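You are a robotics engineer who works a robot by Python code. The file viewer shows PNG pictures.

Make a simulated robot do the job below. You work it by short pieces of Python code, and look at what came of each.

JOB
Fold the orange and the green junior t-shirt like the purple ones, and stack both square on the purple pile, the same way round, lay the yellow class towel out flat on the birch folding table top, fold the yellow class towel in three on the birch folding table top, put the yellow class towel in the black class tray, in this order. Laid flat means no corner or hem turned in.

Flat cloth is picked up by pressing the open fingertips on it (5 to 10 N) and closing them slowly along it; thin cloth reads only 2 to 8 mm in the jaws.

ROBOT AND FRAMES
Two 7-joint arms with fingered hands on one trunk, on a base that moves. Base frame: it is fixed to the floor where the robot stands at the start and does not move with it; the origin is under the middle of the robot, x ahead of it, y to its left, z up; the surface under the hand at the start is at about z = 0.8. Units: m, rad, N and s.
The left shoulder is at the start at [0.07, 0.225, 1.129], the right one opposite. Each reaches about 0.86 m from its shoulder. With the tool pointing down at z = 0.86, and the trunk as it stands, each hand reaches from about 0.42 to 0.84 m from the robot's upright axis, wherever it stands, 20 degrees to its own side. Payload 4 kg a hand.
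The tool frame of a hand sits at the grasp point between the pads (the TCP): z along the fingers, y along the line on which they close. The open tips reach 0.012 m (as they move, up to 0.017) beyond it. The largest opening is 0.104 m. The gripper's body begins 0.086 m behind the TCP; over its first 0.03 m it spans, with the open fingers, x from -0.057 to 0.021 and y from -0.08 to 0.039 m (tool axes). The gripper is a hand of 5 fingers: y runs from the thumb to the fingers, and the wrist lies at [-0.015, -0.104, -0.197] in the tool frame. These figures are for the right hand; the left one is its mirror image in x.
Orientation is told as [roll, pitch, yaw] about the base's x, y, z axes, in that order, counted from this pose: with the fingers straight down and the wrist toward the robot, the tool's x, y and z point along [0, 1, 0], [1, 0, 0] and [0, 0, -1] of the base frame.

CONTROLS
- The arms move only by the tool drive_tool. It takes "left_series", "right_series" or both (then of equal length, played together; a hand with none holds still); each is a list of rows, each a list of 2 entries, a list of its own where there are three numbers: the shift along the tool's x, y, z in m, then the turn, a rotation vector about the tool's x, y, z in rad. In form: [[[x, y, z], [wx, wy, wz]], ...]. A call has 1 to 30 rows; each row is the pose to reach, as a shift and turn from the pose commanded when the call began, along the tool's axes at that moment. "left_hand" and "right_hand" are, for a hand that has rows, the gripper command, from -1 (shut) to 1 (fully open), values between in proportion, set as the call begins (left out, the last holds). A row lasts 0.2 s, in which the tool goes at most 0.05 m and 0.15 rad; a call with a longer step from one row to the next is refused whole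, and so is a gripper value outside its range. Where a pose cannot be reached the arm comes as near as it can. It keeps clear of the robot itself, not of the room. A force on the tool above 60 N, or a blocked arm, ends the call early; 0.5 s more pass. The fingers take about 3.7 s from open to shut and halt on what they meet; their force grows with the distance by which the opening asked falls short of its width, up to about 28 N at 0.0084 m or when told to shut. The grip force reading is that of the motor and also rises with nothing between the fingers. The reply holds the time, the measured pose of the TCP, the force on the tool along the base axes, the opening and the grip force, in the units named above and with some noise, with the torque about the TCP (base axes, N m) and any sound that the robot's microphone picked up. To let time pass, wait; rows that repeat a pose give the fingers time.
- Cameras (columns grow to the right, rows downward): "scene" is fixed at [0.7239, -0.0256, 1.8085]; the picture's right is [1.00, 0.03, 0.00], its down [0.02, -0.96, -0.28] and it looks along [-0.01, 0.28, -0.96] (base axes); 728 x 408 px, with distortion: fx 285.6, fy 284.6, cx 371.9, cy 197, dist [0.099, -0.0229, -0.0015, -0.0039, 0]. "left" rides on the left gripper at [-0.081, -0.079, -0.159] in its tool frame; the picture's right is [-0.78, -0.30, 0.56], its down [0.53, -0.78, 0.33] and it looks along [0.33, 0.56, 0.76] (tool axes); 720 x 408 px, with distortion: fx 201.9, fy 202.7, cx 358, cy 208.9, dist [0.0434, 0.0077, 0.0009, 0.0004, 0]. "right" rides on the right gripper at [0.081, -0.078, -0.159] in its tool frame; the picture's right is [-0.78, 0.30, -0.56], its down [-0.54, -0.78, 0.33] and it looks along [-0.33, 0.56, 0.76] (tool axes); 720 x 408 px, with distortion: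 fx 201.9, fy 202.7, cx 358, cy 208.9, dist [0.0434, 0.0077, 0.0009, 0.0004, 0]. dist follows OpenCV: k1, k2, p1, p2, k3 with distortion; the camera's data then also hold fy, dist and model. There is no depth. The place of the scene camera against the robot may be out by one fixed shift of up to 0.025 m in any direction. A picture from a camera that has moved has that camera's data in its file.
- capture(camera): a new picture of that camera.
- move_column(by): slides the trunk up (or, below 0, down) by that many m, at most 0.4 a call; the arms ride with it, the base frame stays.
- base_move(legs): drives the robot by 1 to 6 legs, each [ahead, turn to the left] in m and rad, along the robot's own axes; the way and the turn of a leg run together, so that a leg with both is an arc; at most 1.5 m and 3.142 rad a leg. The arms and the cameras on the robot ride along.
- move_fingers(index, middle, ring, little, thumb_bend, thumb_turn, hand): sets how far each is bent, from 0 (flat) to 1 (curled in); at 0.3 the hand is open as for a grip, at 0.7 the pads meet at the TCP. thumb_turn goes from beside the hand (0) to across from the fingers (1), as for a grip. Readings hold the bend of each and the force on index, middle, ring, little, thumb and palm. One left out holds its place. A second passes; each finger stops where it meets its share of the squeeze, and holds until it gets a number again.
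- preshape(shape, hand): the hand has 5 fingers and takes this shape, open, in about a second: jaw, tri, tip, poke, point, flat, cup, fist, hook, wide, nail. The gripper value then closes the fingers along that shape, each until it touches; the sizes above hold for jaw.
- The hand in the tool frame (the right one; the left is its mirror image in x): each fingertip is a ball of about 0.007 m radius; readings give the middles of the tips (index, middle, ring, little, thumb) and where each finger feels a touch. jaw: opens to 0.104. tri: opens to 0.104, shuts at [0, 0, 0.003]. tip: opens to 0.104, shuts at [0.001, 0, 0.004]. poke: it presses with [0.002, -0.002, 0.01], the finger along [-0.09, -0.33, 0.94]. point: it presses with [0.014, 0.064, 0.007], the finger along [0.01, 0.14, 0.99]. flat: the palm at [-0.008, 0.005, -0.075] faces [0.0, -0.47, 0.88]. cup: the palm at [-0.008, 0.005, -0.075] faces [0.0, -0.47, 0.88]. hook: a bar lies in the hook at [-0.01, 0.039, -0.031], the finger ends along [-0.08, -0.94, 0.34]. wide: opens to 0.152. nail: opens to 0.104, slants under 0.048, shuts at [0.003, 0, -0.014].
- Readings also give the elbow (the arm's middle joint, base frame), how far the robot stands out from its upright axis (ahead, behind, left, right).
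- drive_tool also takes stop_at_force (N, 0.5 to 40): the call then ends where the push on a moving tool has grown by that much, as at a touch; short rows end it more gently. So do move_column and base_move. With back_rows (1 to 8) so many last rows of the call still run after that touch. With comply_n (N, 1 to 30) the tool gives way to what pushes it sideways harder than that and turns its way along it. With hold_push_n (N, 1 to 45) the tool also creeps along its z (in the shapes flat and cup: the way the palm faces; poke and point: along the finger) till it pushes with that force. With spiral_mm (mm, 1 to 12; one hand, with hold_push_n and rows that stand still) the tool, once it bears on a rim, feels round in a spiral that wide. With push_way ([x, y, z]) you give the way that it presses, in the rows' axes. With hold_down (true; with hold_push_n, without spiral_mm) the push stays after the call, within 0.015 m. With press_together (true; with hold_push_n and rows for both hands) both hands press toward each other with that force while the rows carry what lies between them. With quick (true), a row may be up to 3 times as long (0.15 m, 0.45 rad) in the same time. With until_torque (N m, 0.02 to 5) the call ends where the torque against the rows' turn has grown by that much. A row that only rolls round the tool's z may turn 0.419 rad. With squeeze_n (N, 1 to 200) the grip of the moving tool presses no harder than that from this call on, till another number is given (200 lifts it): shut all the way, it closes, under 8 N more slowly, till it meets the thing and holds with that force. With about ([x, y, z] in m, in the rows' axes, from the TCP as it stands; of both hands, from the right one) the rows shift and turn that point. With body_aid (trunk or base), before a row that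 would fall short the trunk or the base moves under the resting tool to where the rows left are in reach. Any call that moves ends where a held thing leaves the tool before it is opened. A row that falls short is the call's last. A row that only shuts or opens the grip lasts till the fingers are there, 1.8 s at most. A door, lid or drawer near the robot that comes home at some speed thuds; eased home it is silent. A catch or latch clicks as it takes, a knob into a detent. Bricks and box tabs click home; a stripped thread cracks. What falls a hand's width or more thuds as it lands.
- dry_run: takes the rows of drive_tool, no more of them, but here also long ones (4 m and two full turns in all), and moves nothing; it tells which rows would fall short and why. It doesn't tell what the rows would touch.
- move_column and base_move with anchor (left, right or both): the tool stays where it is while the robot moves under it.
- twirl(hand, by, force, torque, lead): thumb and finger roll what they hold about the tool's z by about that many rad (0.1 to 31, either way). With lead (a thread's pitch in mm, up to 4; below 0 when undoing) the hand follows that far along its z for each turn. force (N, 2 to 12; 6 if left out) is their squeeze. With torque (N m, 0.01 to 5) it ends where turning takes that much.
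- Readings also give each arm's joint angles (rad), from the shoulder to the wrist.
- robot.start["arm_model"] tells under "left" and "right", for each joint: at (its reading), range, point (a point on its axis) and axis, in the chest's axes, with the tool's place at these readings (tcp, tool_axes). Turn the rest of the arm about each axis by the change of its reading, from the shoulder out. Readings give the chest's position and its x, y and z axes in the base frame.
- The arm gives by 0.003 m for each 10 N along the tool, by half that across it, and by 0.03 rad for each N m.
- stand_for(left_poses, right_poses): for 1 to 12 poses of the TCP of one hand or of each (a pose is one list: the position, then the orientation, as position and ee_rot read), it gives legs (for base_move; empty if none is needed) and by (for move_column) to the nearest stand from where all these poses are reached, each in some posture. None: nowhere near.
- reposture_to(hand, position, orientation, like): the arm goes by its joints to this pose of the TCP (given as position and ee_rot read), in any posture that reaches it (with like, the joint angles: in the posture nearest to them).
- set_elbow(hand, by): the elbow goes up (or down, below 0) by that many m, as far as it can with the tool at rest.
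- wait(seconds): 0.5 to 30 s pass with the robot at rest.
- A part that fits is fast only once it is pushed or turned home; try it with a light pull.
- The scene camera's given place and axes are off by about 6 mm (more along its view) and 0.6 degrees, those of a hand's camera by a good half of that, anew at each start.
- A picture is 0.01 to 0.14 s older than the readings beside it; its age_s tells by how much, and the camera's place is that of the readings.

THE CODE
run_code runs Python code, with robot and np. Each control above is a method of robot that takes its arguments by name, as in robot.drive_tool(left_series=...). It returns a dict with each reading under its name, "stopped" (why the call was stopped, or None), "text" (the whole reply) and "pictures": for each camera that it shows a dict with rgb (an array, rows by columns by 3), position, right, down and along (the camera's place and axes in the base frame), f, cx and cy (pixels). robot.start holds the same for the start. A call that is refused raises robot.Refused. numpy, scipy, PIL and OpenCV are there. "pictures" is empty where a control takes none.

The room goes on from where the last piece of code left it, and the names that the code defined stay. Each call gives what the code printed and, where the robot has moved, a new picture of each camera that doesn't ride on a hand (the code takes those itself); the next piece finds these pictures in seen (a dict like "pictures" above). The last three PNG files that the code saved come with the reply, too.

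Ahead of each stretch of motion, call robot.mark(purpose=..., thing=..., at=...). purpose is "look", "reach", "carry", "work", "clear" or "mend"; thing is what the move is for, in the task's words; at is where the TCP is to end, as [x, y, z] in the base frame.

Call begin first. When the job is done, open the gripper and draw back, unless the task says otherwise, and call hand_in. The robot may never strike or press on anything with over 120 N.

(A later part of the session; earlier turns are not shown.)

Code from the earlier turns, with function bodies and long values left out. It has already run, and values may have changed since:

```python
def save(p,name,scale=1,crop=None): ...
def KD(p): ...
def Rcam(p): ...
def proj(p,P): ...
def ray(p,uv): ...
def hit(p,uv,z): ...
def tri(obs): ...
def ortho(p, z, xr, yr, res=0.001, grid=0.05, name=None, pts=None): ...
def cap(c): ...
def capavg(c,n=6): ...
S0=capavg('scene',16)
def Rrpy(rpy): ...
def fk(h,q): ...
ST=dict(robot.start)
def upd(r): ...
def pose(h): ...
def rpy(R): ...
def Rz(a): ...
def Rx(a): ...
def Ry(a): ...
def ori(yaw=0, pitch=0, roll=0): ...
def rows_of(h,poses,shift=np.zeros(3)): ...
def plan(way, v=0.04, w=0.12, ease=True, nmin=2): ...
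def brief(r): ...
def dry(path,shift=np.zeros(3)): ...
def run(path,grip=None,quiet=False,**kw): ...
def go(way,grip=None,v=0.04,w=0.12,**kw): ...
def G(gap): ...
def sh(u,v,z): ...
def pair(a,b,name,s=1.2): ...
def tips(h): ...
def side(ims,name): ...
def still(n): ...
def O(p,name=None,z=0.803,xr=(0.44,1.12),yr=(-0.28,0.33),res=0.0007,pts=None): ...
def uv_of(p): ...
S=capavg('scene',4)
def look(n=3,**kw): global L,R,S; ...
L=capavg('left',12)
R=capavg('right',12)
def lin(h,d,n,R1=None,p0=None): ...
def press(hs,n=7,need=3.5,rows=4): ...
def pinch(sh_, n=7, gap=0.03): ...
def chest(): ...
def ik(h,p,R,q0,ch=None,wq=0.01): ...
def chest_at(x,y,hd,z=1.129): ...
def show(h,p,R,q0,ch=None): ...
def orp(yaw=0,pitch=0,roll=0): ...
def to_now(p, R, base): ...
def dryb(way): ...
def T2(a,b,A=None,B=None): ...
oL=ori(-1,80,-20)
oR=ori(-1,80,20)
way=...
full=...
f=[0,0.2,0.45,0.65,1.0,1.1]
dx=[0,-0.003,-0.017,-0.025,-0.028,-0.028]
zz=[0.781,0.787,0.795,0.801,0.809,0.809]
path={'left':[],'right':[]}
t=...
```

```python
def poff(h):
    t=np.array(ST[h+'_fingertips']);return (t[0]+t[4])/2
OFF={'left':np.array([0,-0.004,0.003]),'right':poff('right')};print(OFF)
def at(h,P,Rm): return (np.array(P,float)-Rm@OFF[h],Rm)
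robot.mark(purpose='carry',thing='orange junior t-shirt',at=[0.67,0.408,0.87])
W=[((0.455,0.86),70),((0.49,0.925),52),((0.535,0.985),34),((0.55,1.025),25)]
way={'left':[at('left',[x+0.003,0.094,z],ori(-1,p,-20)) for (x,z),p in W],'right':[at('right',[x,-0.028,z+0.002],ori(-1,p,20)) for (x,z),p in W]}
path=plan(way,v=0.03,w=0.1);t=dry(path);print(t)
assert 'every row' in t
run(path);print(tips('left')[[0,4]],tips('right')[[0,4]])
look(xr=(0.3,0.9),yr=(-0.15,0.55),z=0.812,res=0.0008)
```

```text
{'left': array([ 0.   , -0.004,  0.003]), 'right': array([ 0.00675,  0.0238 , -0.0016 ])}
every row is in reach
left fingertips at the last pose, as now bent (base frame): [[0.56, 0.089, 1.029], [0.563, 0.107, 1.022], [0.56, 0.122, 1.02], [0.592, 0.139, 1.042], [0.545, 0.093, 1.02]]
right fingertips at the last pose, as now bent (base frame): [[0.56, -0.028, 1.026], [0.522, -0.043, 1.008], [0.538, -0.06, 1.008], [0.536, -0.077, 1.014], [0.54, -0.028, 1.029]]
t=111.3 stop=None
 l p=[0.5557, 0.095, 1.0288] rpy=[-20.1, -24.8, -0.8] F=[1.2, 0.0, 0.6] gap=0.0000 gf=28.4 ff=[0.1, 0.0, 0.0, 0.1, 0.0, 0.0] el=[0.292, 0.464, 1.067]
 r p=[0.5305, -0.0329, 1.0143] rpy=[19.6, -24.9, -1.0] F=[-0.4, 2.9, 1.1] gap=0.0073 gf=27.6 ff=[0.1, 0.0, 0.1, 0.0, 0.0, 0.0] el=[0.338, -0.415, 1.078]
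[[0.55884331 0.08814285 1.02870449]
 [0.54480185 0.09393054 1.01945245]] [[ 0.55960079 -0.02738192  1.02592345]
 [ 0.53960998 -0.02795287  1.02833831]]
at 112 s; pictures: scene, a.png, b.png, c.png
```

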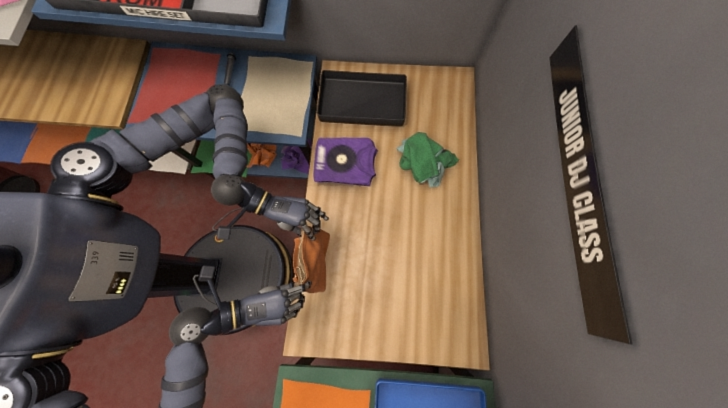

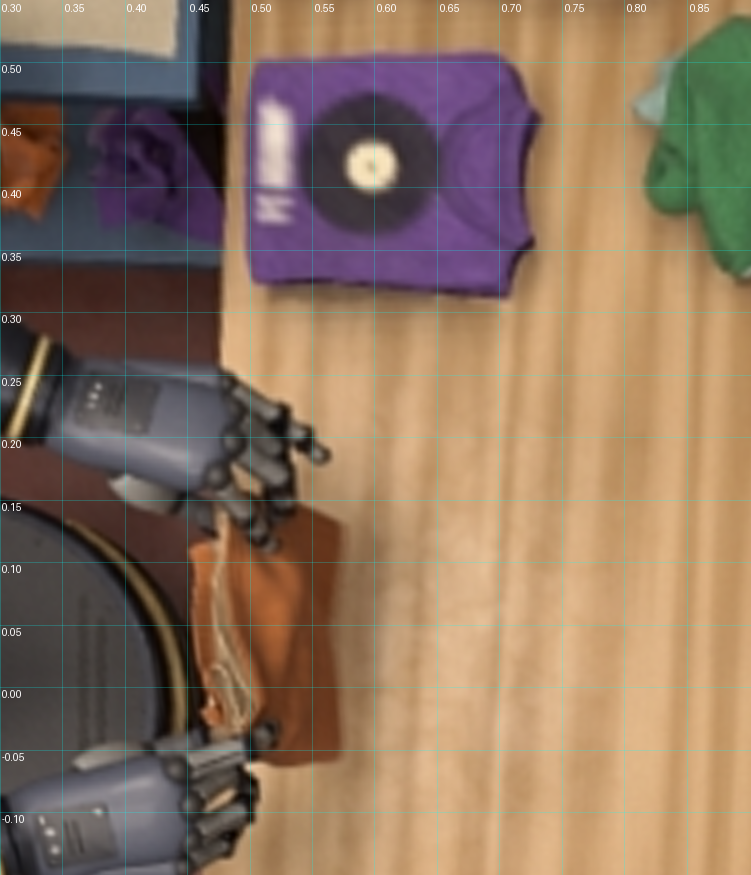

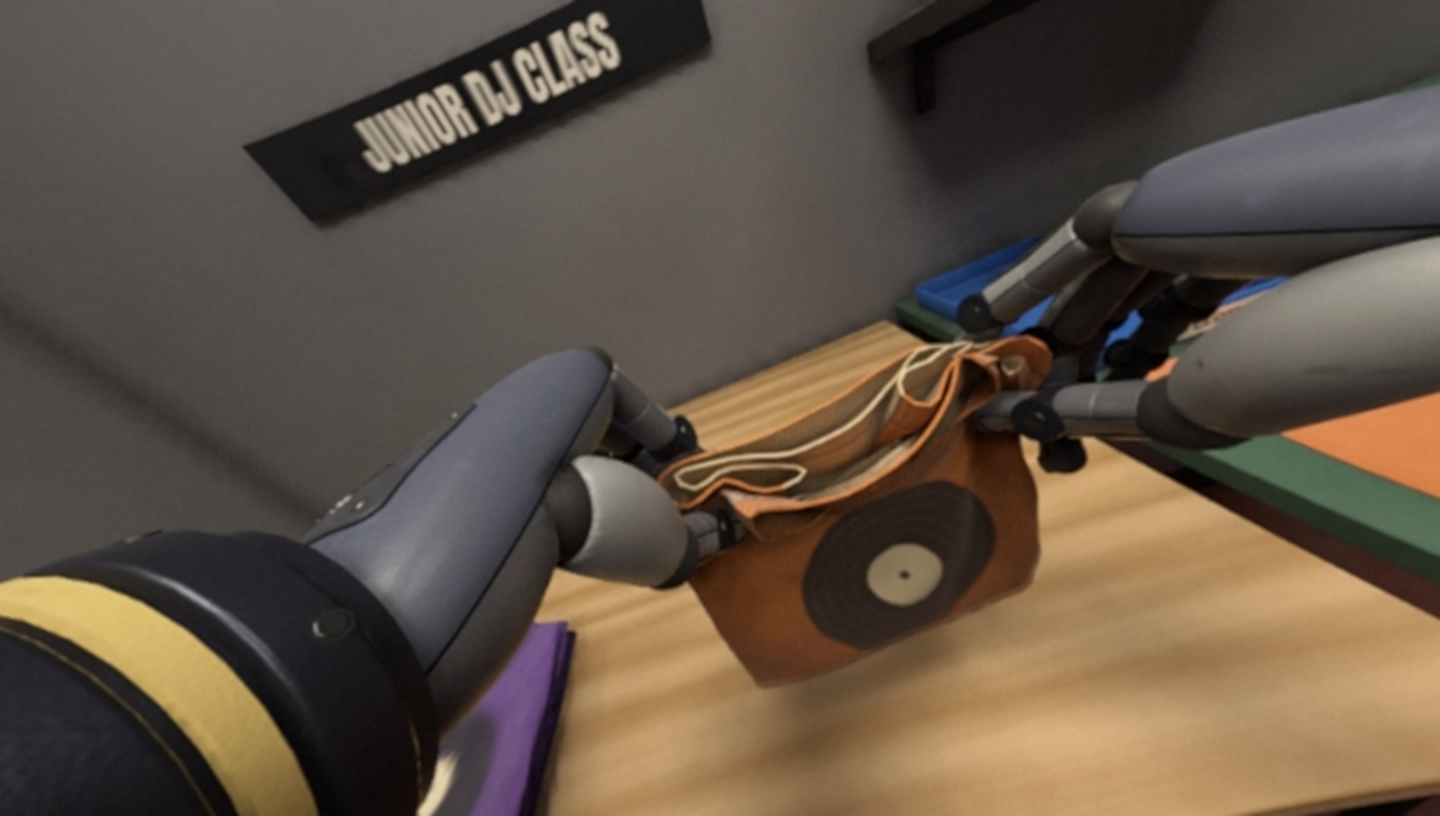

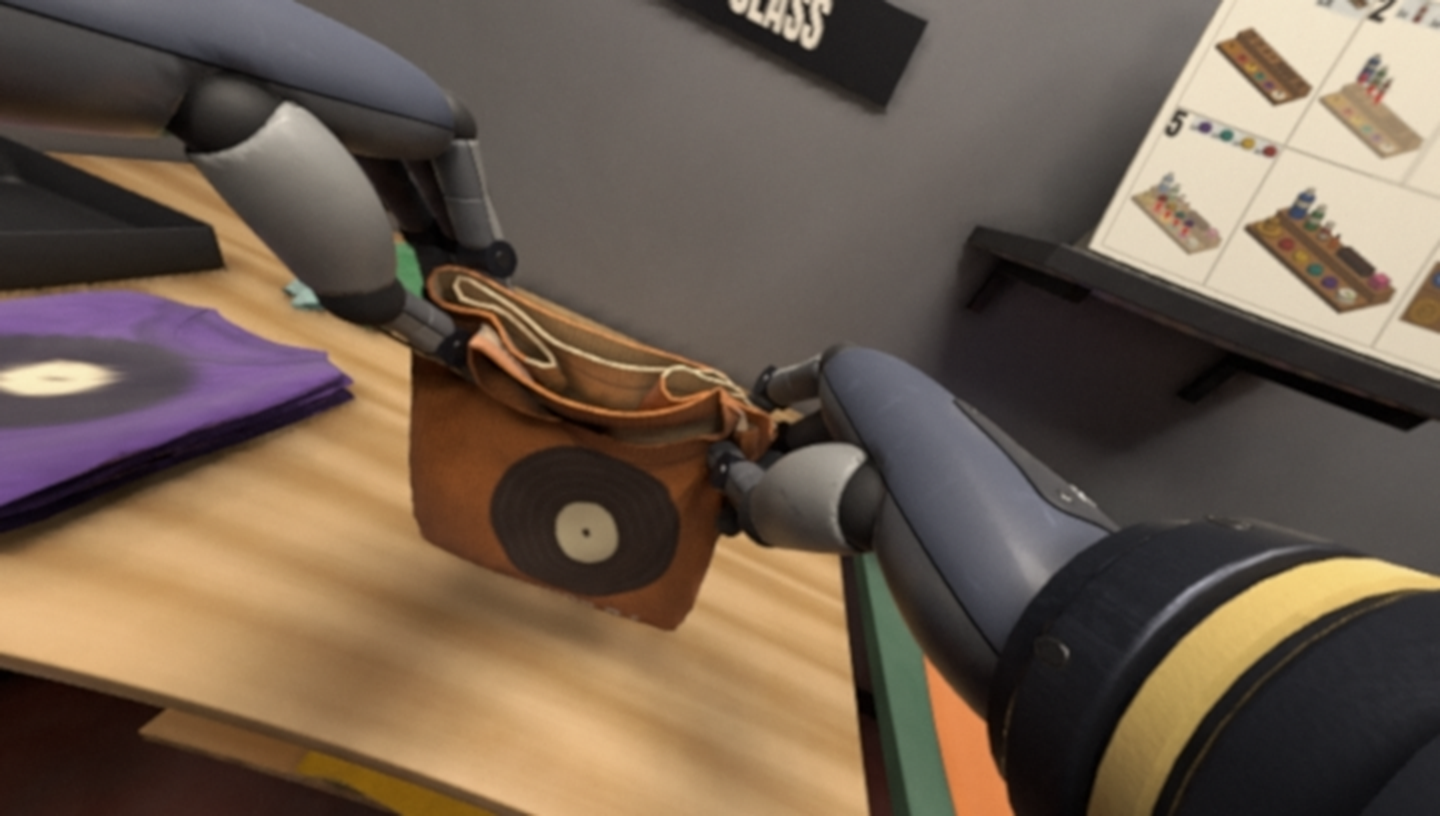

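```python
T2((760,686),(422,540));T2((1030,585),(675,630));T2((905,575),(586,533))
for z in (1.1,1.15,1.2,1.25): print(z,np.round(hit(S0,[(285,40),(160,28),(285,34)],z),3).tolist())
r=upd(robot.set_elbow(hand='left',by=-0.07));brief(r)
r=upd(robot.base_move(legs=[[0.135,0.49]]));brief(r);print(r['robot x, y, heading'],r['chest position'])
look(xr=(0.3,0.9),yr=(0.1,0.7),z=0.83,res=0.0007)
```

```text
[0.5655 0.1338 0.8396] [array([ 0., -1.]), array([-0.8,  0.6])]
[ 0.5541 -0.059   0.8595] [array([-0.3, -1. ]), array([-0.5,  0.7])]
[0.5454 0.0212 0.9328] [array([-0.2, -1.6]), array([-1.,  1.])]
1.1 [[0.451, 0.662, 1.1], [0.097, 0.678, 1.1], [0.449, 0.683, 1.1]]
1.15 [[0.47, 0.614, 1.15], [0.141, 0.628, 1.15], [0.468, 0.633, 1.15]]
1.2 [[0.489, 0.565, 1.2], [0.185, 0.578, 1.2], [0.488, 0.583, 1.2]]
1.25 [[0.509, 0.517, 1.25], [0.229, 0.529, 1.25], [0.507, 0.533, 1.25]]
t=113.3 stop=None
 l p=[0.5562, 0.0955, 1.0292] rpy=[-20.1, -24.9, -0.8] F=[0.4, -0.5, 0.8] gap=0.0000 gf=28.1 ff=[0.0, 0.0, 0.1, 0.0, 0.0, 0.0] el=[0.292, 0.435, 0.999]
 r p=[0.5305, -0.0329, 1.0143] rpy=[19.6, -25.0, -1.0] F=[0.5, 1.9, 0.4] gap=0.0073 gf=28.6 ff=[0.1, 0.0, 0.1, 0.0, 0.0, 0.0] el=[0.338, -0.416, 1.079]
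t=115.8 stop=None
 l p=[0.5741, 0.3748, 1.0294] rpy=[-20.0, -25.0, 27.0] F=[1.0, 0.2, 0.9] gap=0.0000 gf=27.8 ff=[0.1, 0.0, 0.0, 0.1, 0.0, 0.0] el=[0.182, 0.552, 0.999]
 r p=[0.6118, 0.2494, 1.0141] rpy=[19.7, -25.1, 26.9] F=[-0.3, 3.6, 1.9] gap=0.0073 gf=28.4 ff=[0.0, 0.0, 0.0, 0.0, 0.0, 0.0] el=[0.622, -0.178, 1.078]
[0.1301, 0.0341, 0.494] [0.13, 0.0314, 1.1285]
at 117 s; pictures: scene, a.png, b.png, c.png
```

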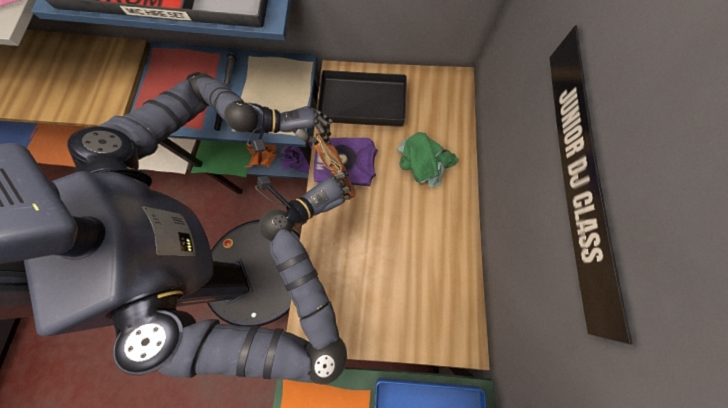

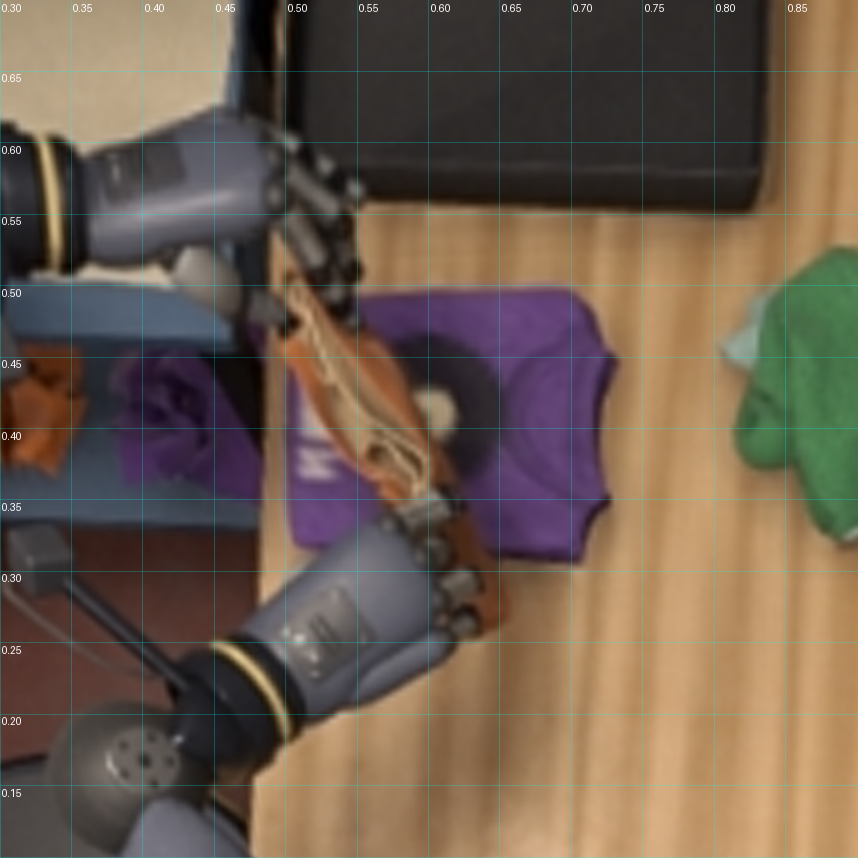

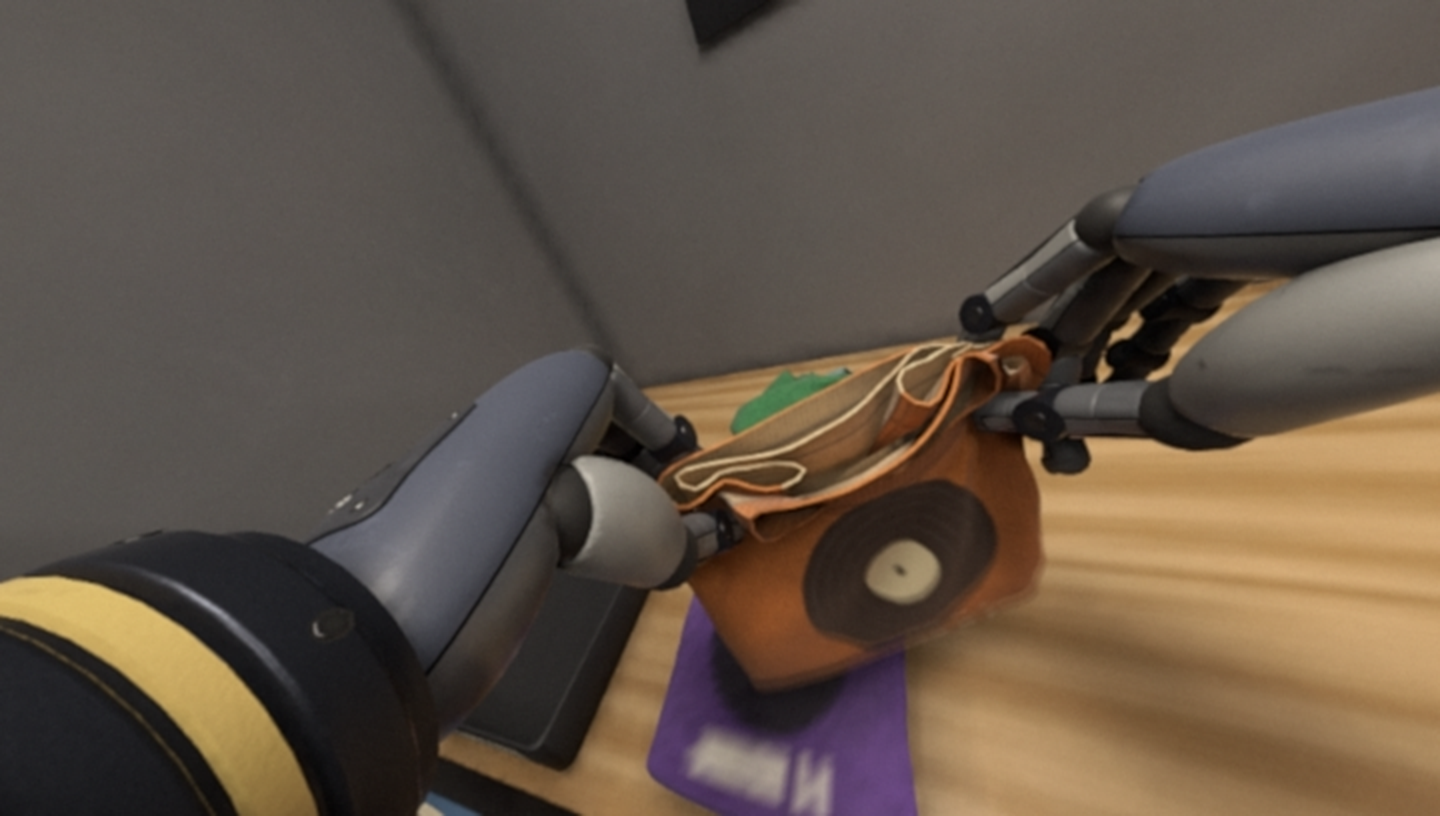

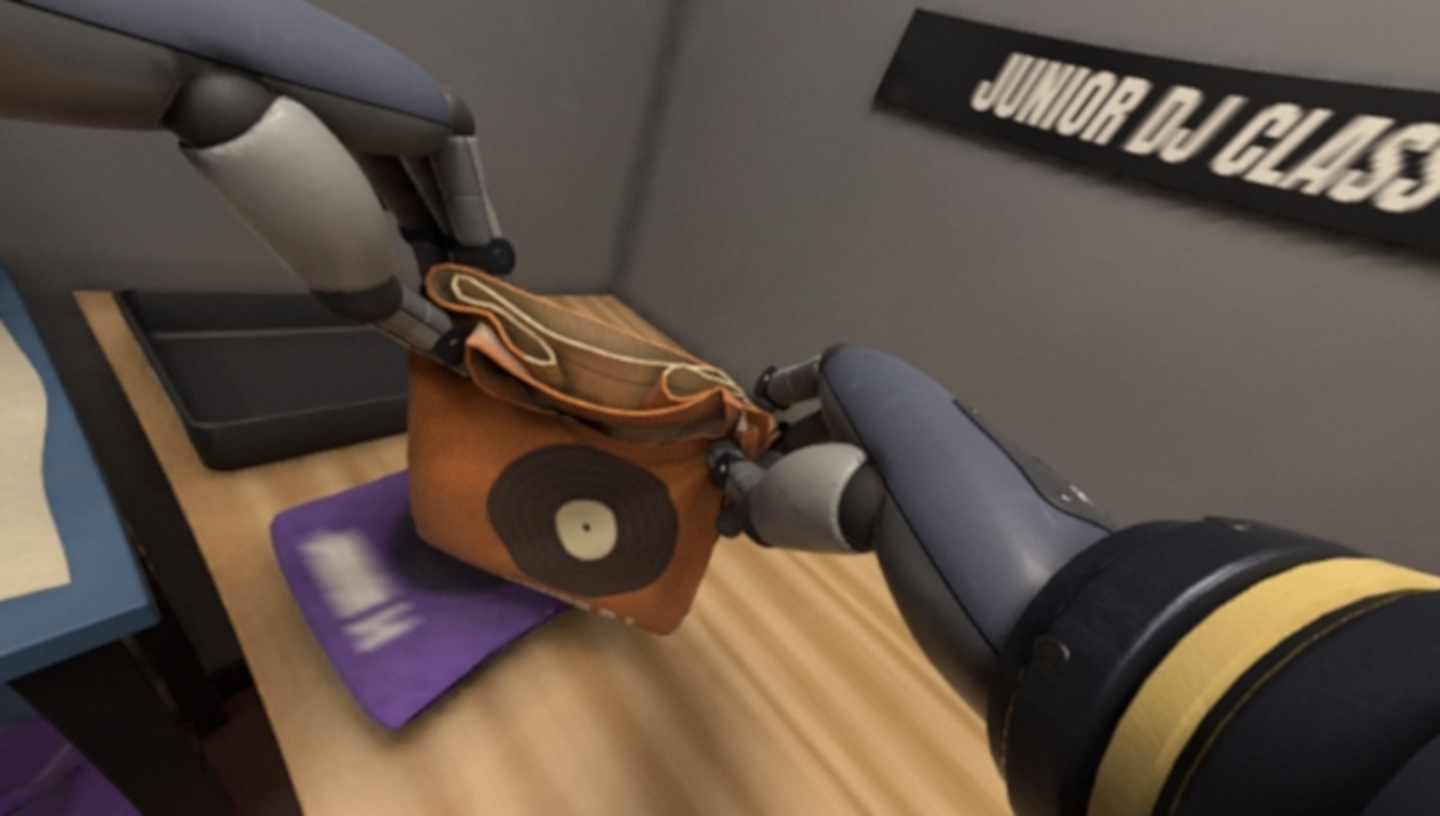

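```python
def both(x,z,p,yc=0.403,yaw=-1,hw=0.061,dzr=0.002):
    a=np.radians(yaw);n=np.array([-np.sin(a),np.cos(a),0]);c=np.array([x,yc,z])
    return at('left',c+n*hw,ori(yaw,p,-20)),at('right',c-n*hw+[0,0,dzr],ori(yaw,p,20))
W=[both(0.54,1.035,25,0.365,12),both(0.497,1.028,25,0.404),both(0.507,1.0,22,0.404),both(0.575,0.965,10,0.403),both(0.63,0.905,-5,0.402),both(0.65,0.862,-14,0.402)]
way={'left':[w[0] for w in W],'right':[w[1] for w in W]}
print(dry(plan(way)))
p1=plan({h:way[h][:2] for h in way},v=0.025,w=0.08);t=dry(p1)
assert 'every row' in t
run(p1)
look(xr=(0.3,0.9),yr=(0.1,0.7),z=0.83,res=0.0007)
```

```text
every row is in reach
left fingertips at the last pose, as now bent (base frame): [[0.658, 0.457, 0.861], [0.656, 0.476, 0.854], [0.654, 0.49, 0.855], [0.692, 0.507, 0.852], [0.641, 0.464, 0.863]]
right fingertips at the last pose, as now bent (base frame): [[0.654, 0.341, 0.856], [0.615, 0.326, 0.867], [0.627, 0.309, 0.855], [0.629, 0.292, 0.861], [0.64, 0.341, 0.871]]
t=118.9 stop=None
 l p=[0.5004, 0.4665, 1.0322] rpy=[-19.9, -25.2, -0.8] F=[0.7, -0.3, 2.2] gap=0.0000 gf=28.5 ff=[0.0, 0.1, 0.0, 0.0, 0.0, 0.0] el=[0.037, 0.581, 1.053]
 r p=[0.4763, 0.3379, 1.0163] rpy=[20.2, -25.1, -1.3] F=[0.6, 0.6, 0.4] gap=0.0073 gf=27.3 ff=[0.1, 0.1, 0.1, 0.0, 0.0, 0.0] el=[0.538, 0.074, 1.221]
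at 120 s; pictures: scene, a.png, b.png, c.png
```

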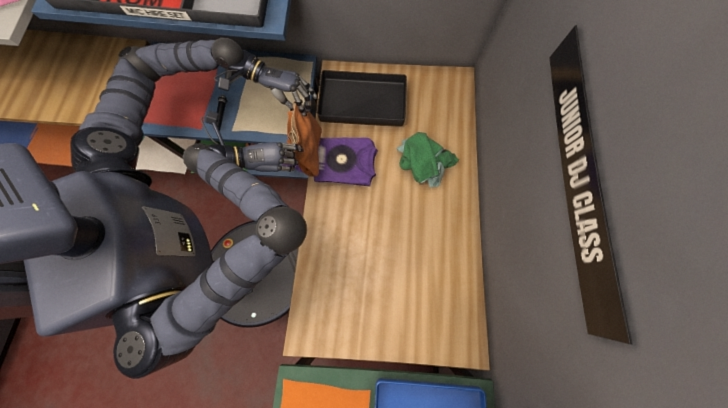

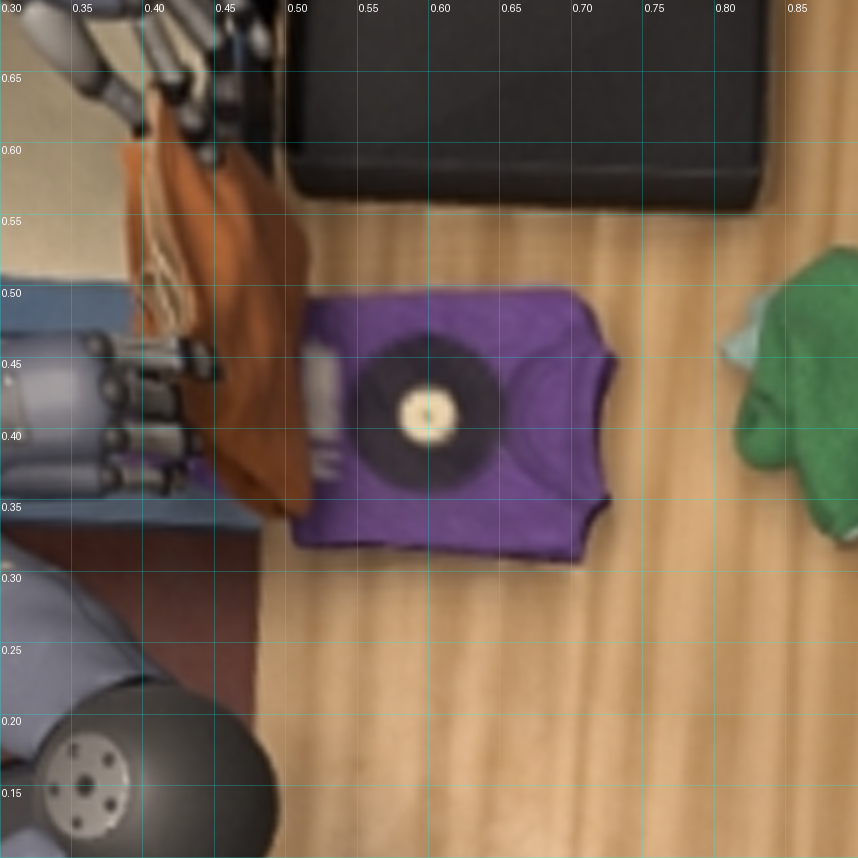

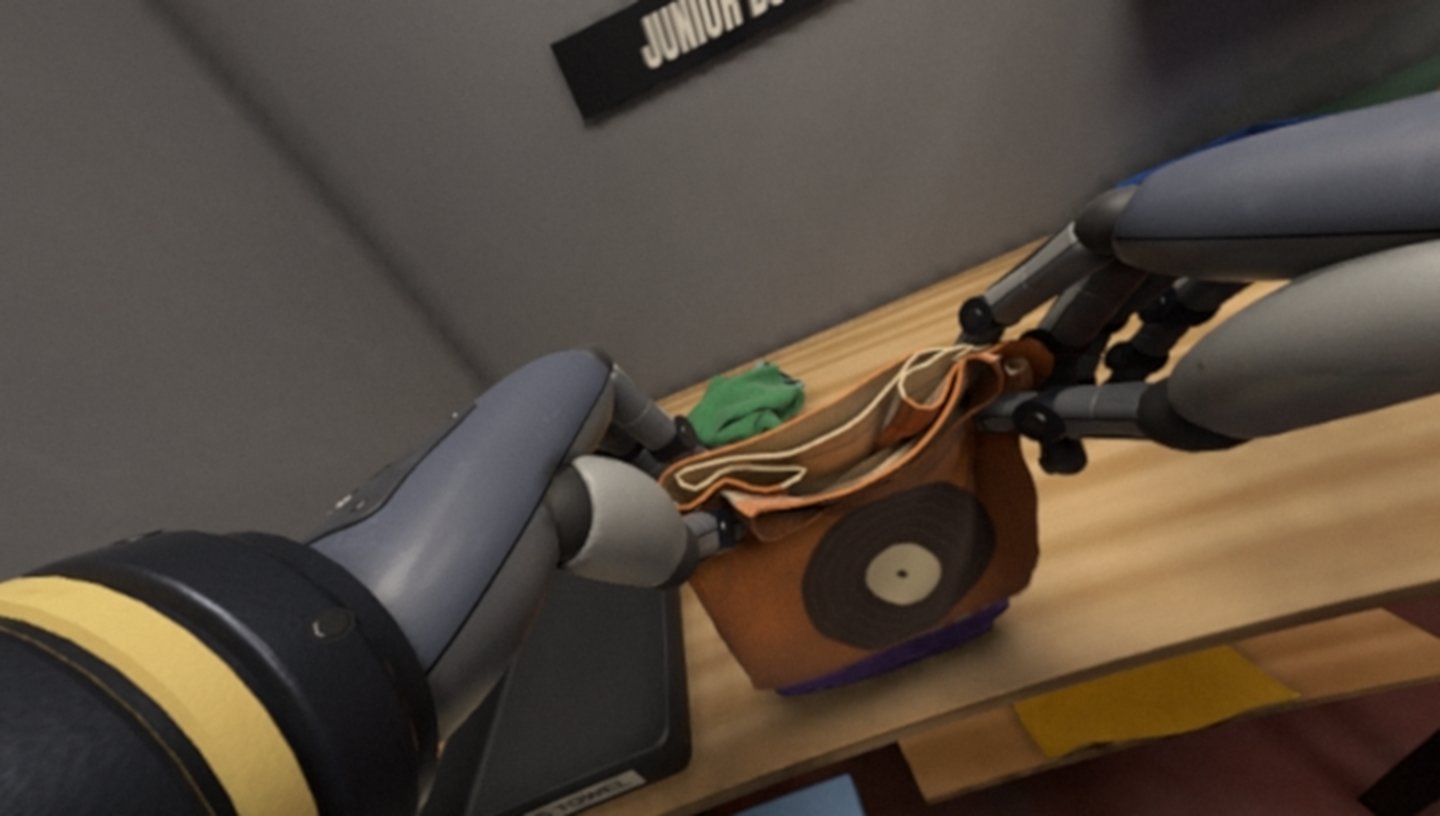

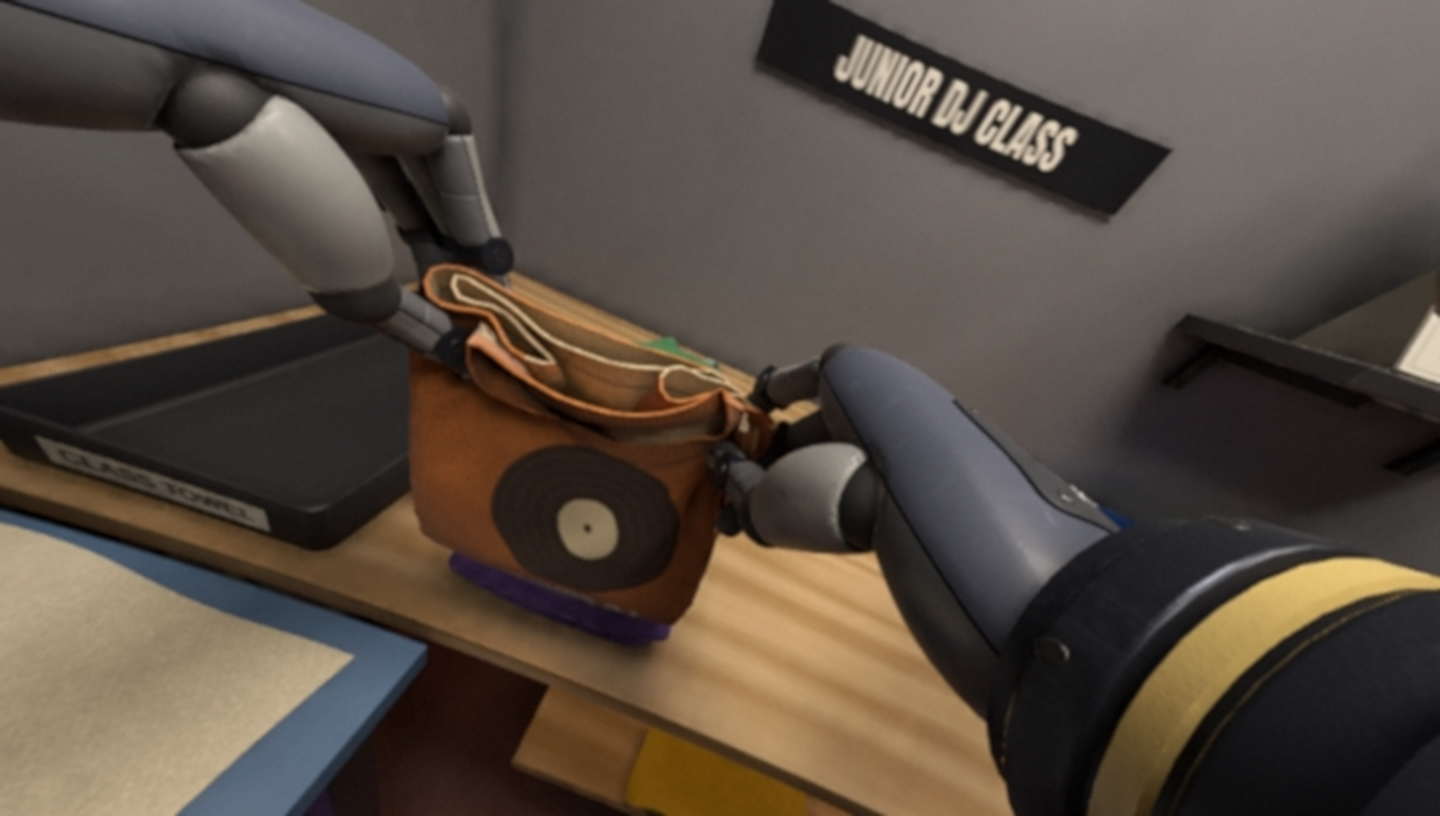

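```python
Ltow2=L;Rtow2=R
a=T2((755,688),(422,535));b=T2((1030,588),(678,620));c=T2((778,693),(451,563));d=T2((1003,615),(668,636))
print((a+b)/2,(c+d)/2)
print('lower shelf corner',);T2((927,803),(513,763));T2((1055,757),(626,800))
dy=float(np.clip(((c+d)/2-(a+b)/2)[1],-0.012,0.012));print(dy)
W=[both(0.502,0.998,22,0.404+dy),both(0.572,0.965,10,0.403+dy),both(0.628,0.905,-5,0.402+dy),both(0.648,0.864,-14,0.402+dy)]
go({'left':[w[0] for w in W],'right':[w[1] for w in W]},v=0.02,w=0.08)
look(xr=(0.42,0.85),yr=(0.2,0.62),z=0.84,res=0.0005)
```

```text
[0.5127 0.509  0.8434] [array([ 0. , -2.5]), array([-2.2,  1.5])]
[0.4959 0.3168 0.8741] [array([-0.8, -4.2]), array([-2.5,  2.9])]
[0.5336 0.5024 0.7834] [array([ 0. , -3.2]), array([-2.7,  2. ])]
[0.5264 0.3103 0.7947] [array([-0.6, -6. ]), array([-3.9,  3.9])]
[0.50431472 0.41291826 0.85873965] [0.52999934 0.40637355 0.7890432 ]
lower shelf corner
[0.5646 0.4094 0.3025] [array([-0.4, -3.2]), array([-2.1,  2.3])]
[0.5457 0.2398 0.3783] [array([-0.7, -2. ]), array([-1. ,  1.6])]
-0.006544704563118509
t=122.8 stop=None
 l p=[0.6527, 0.4562, 0.8656] rpy=[-19.9, 14.3, -1.3] F=[-0.1, 2.1, 1.8] gap=0.0000 gf=27.7 ff=[0.0, 0.1, 0.0, 0.0, 0.0, 0.0] el=[0.291, 0.503, 1.033]
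 r p=[0.6217, 0.3287, 0.8676] rpy=[19.7, 13.9, -0.7] F=[-2.2, 1.7, 3.8] gap=0.0073 gf=27.7 ff=[0.0, 0.0, 0.1, 0.1, 0.0, 0.0] el=[0.617, -0.057, 1.089]
at 123 s; pictures: scene, a.png, b.png, c.png
```

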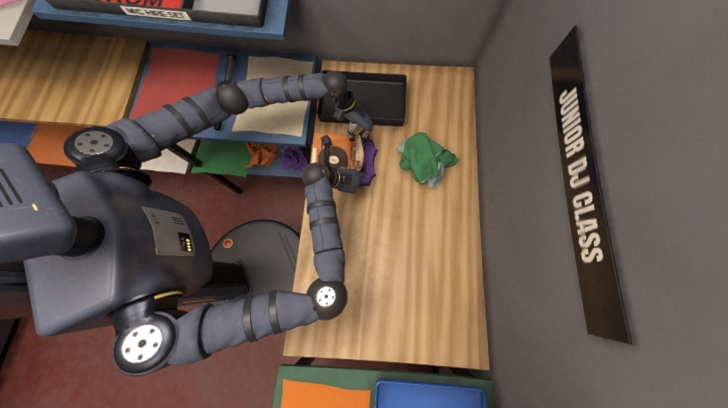

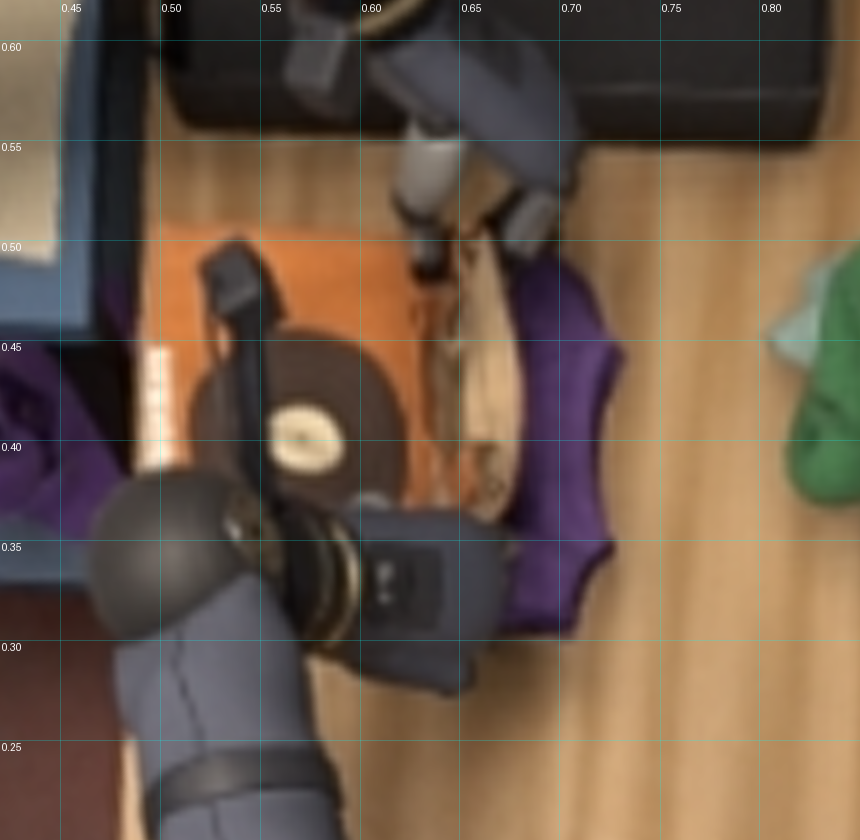

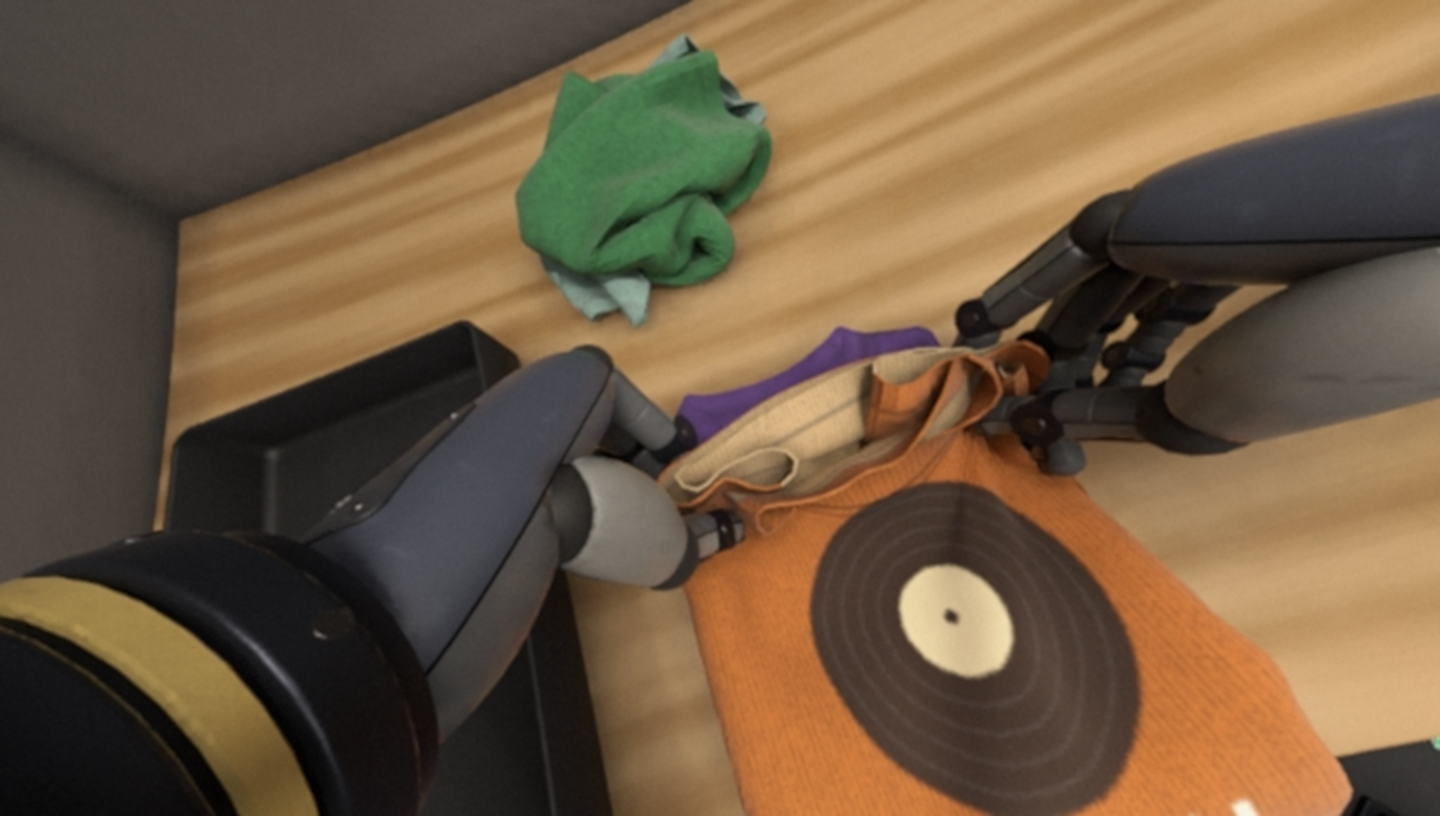

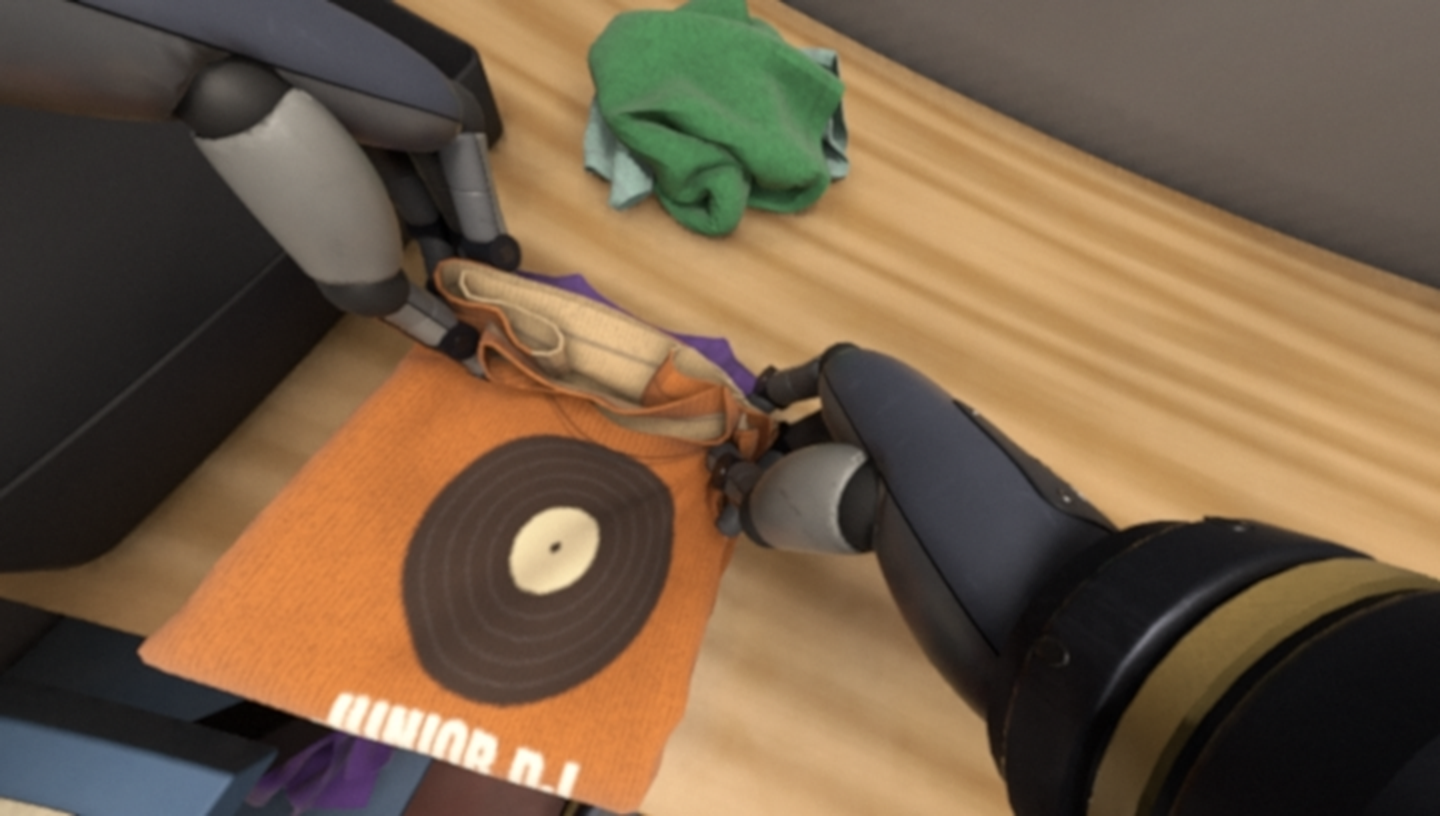

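```python
Lheap=capavg('left',8);Rheap=capavg('right',8)
PILE=[(0.502,0.494),(0.505,0.318),(0.706,0.309),(0.727,0.349),(0.731,0.447),(0.70,0.498)]
kw=dict(xr=(0.45,0.78),yr=(0.25,0.56),z=0.847,res=0.00055,pts=PILE)
side([O(S,**kw),O(L,**kw),O(R,**kw)],'a.png')
```

```text
at 123 s; pictures: a.png
```

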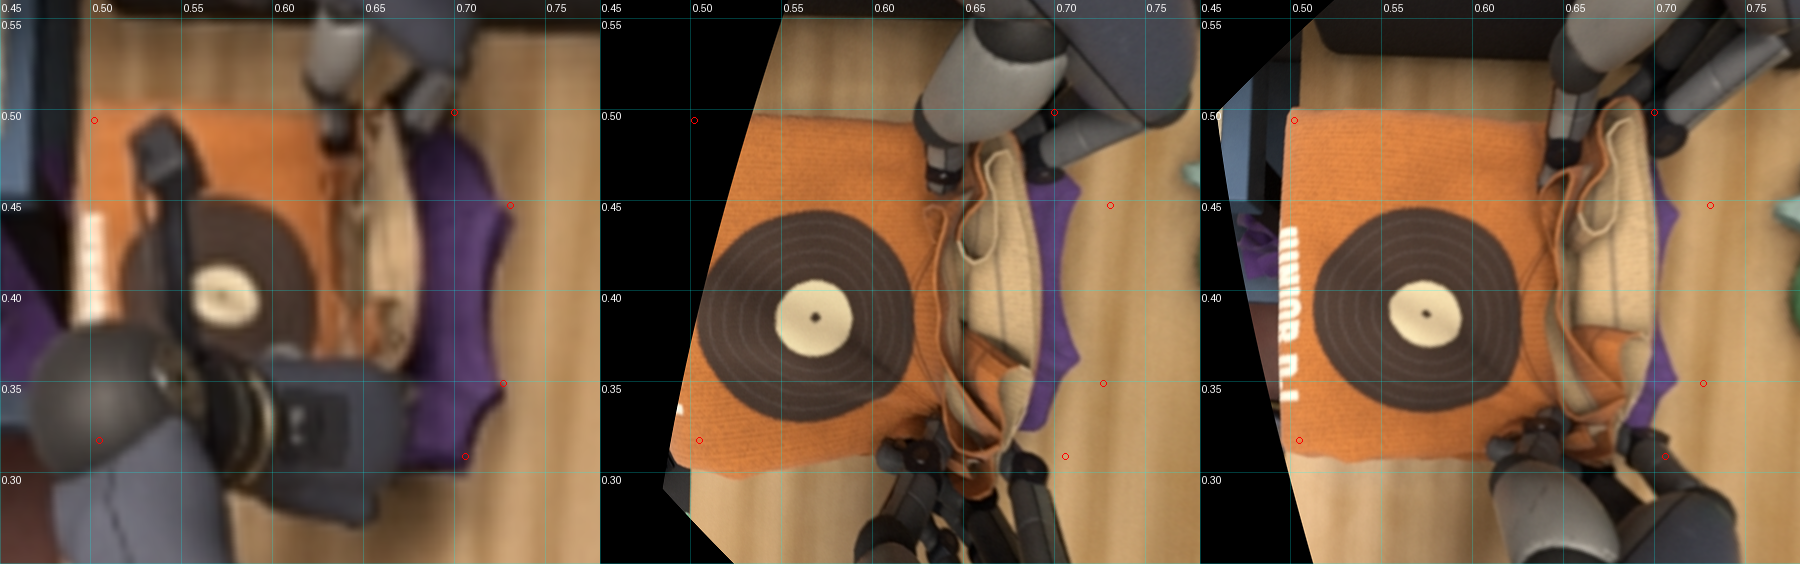

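```python
w=both(0.662,0.862,-14,0.398)
go({'left':[w[0]],'right':[w[1]]},v=0.008,quiet=True)
robot.mark(purpose='clear',thing='orange junior t-shirt',at=[0.75,0.46,0.93])
a=lin('left',[0.018,0.003,0.003],9,ori(-1,-3,-17));b=lin('left',[0.065,-0.002,0.0],6,ori(-1,4,-15),a[-1]);c=lin('left',[0.0,0,0.06],3,ori(-1,12,-15),b[-1]);pl=a+b+c
a=lin('right',[0.044,0.002,0.003],9,ori(-1,-3,17));b=lin('right',[0.065,-0.002,0.0],6,ori(-1,4,15),a[-1]);c=lin('right',[0.0,-0.02,0.06],3,ori(-1,12,15),b[-1]);pr=a+b+c
path={'left':pl,'right':pr};t=dry(path);print(t,pl[8][0],pr[8][0])
assert 'every row' in t
run(path,{'left':G(0.05),'right':G(0.05)})
look(xr=(0.42,0.85),yr=(0.2,0.62),z=0.847,res=0.0005,pts=PILE)
```

```text
every row is in reach
left fingertips at the last pose, as now bent (base frame): [[0.755, 0.454, 0.925], [0.755, 0.473, 0.92], [0.753, 0.487, 0.919], [0.789, 0.504, 0.935], [0.738, 0.46, 0.92]]
right fingertips at the last pose, as now bent (base frame): [[0.777, 0.316, 0.933], [0.736, 0.301, 0.926], [0.752, 0.284, 0.923], [0.751, 0.267, 0.931], [0.758, 0.316, 0.94]] [0.6851 0.463  0.867 ] [0.6809 0.3336 0.8696]
t=128.3 stop=None
 l p=[0.7517, 0.4611, 0.9259] rpy=[-15.0, -11.8, -1.1] F=[-0.5, 1.3, 0.3] gap=0.0502 gf=0.1 ff=[0.0, 0.0, 0.0, 0.1, 0.0, 0.0] el=[0.308, 0.491, 1.038]
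 r p=[0.7464, 0.3116, 0.9288] rpy=[15.4, -12.0, -1.2] F=[-1.2, 1.2, 1.1] gap=0.0489 gf=0.0 ff=[0.0, 0.0, 0.0, 0.1, 0.0, 0.0] el=[0.62, -0.059, 1.134]
at 128 s; pictures: scene, a.png, b.png, c.png
```

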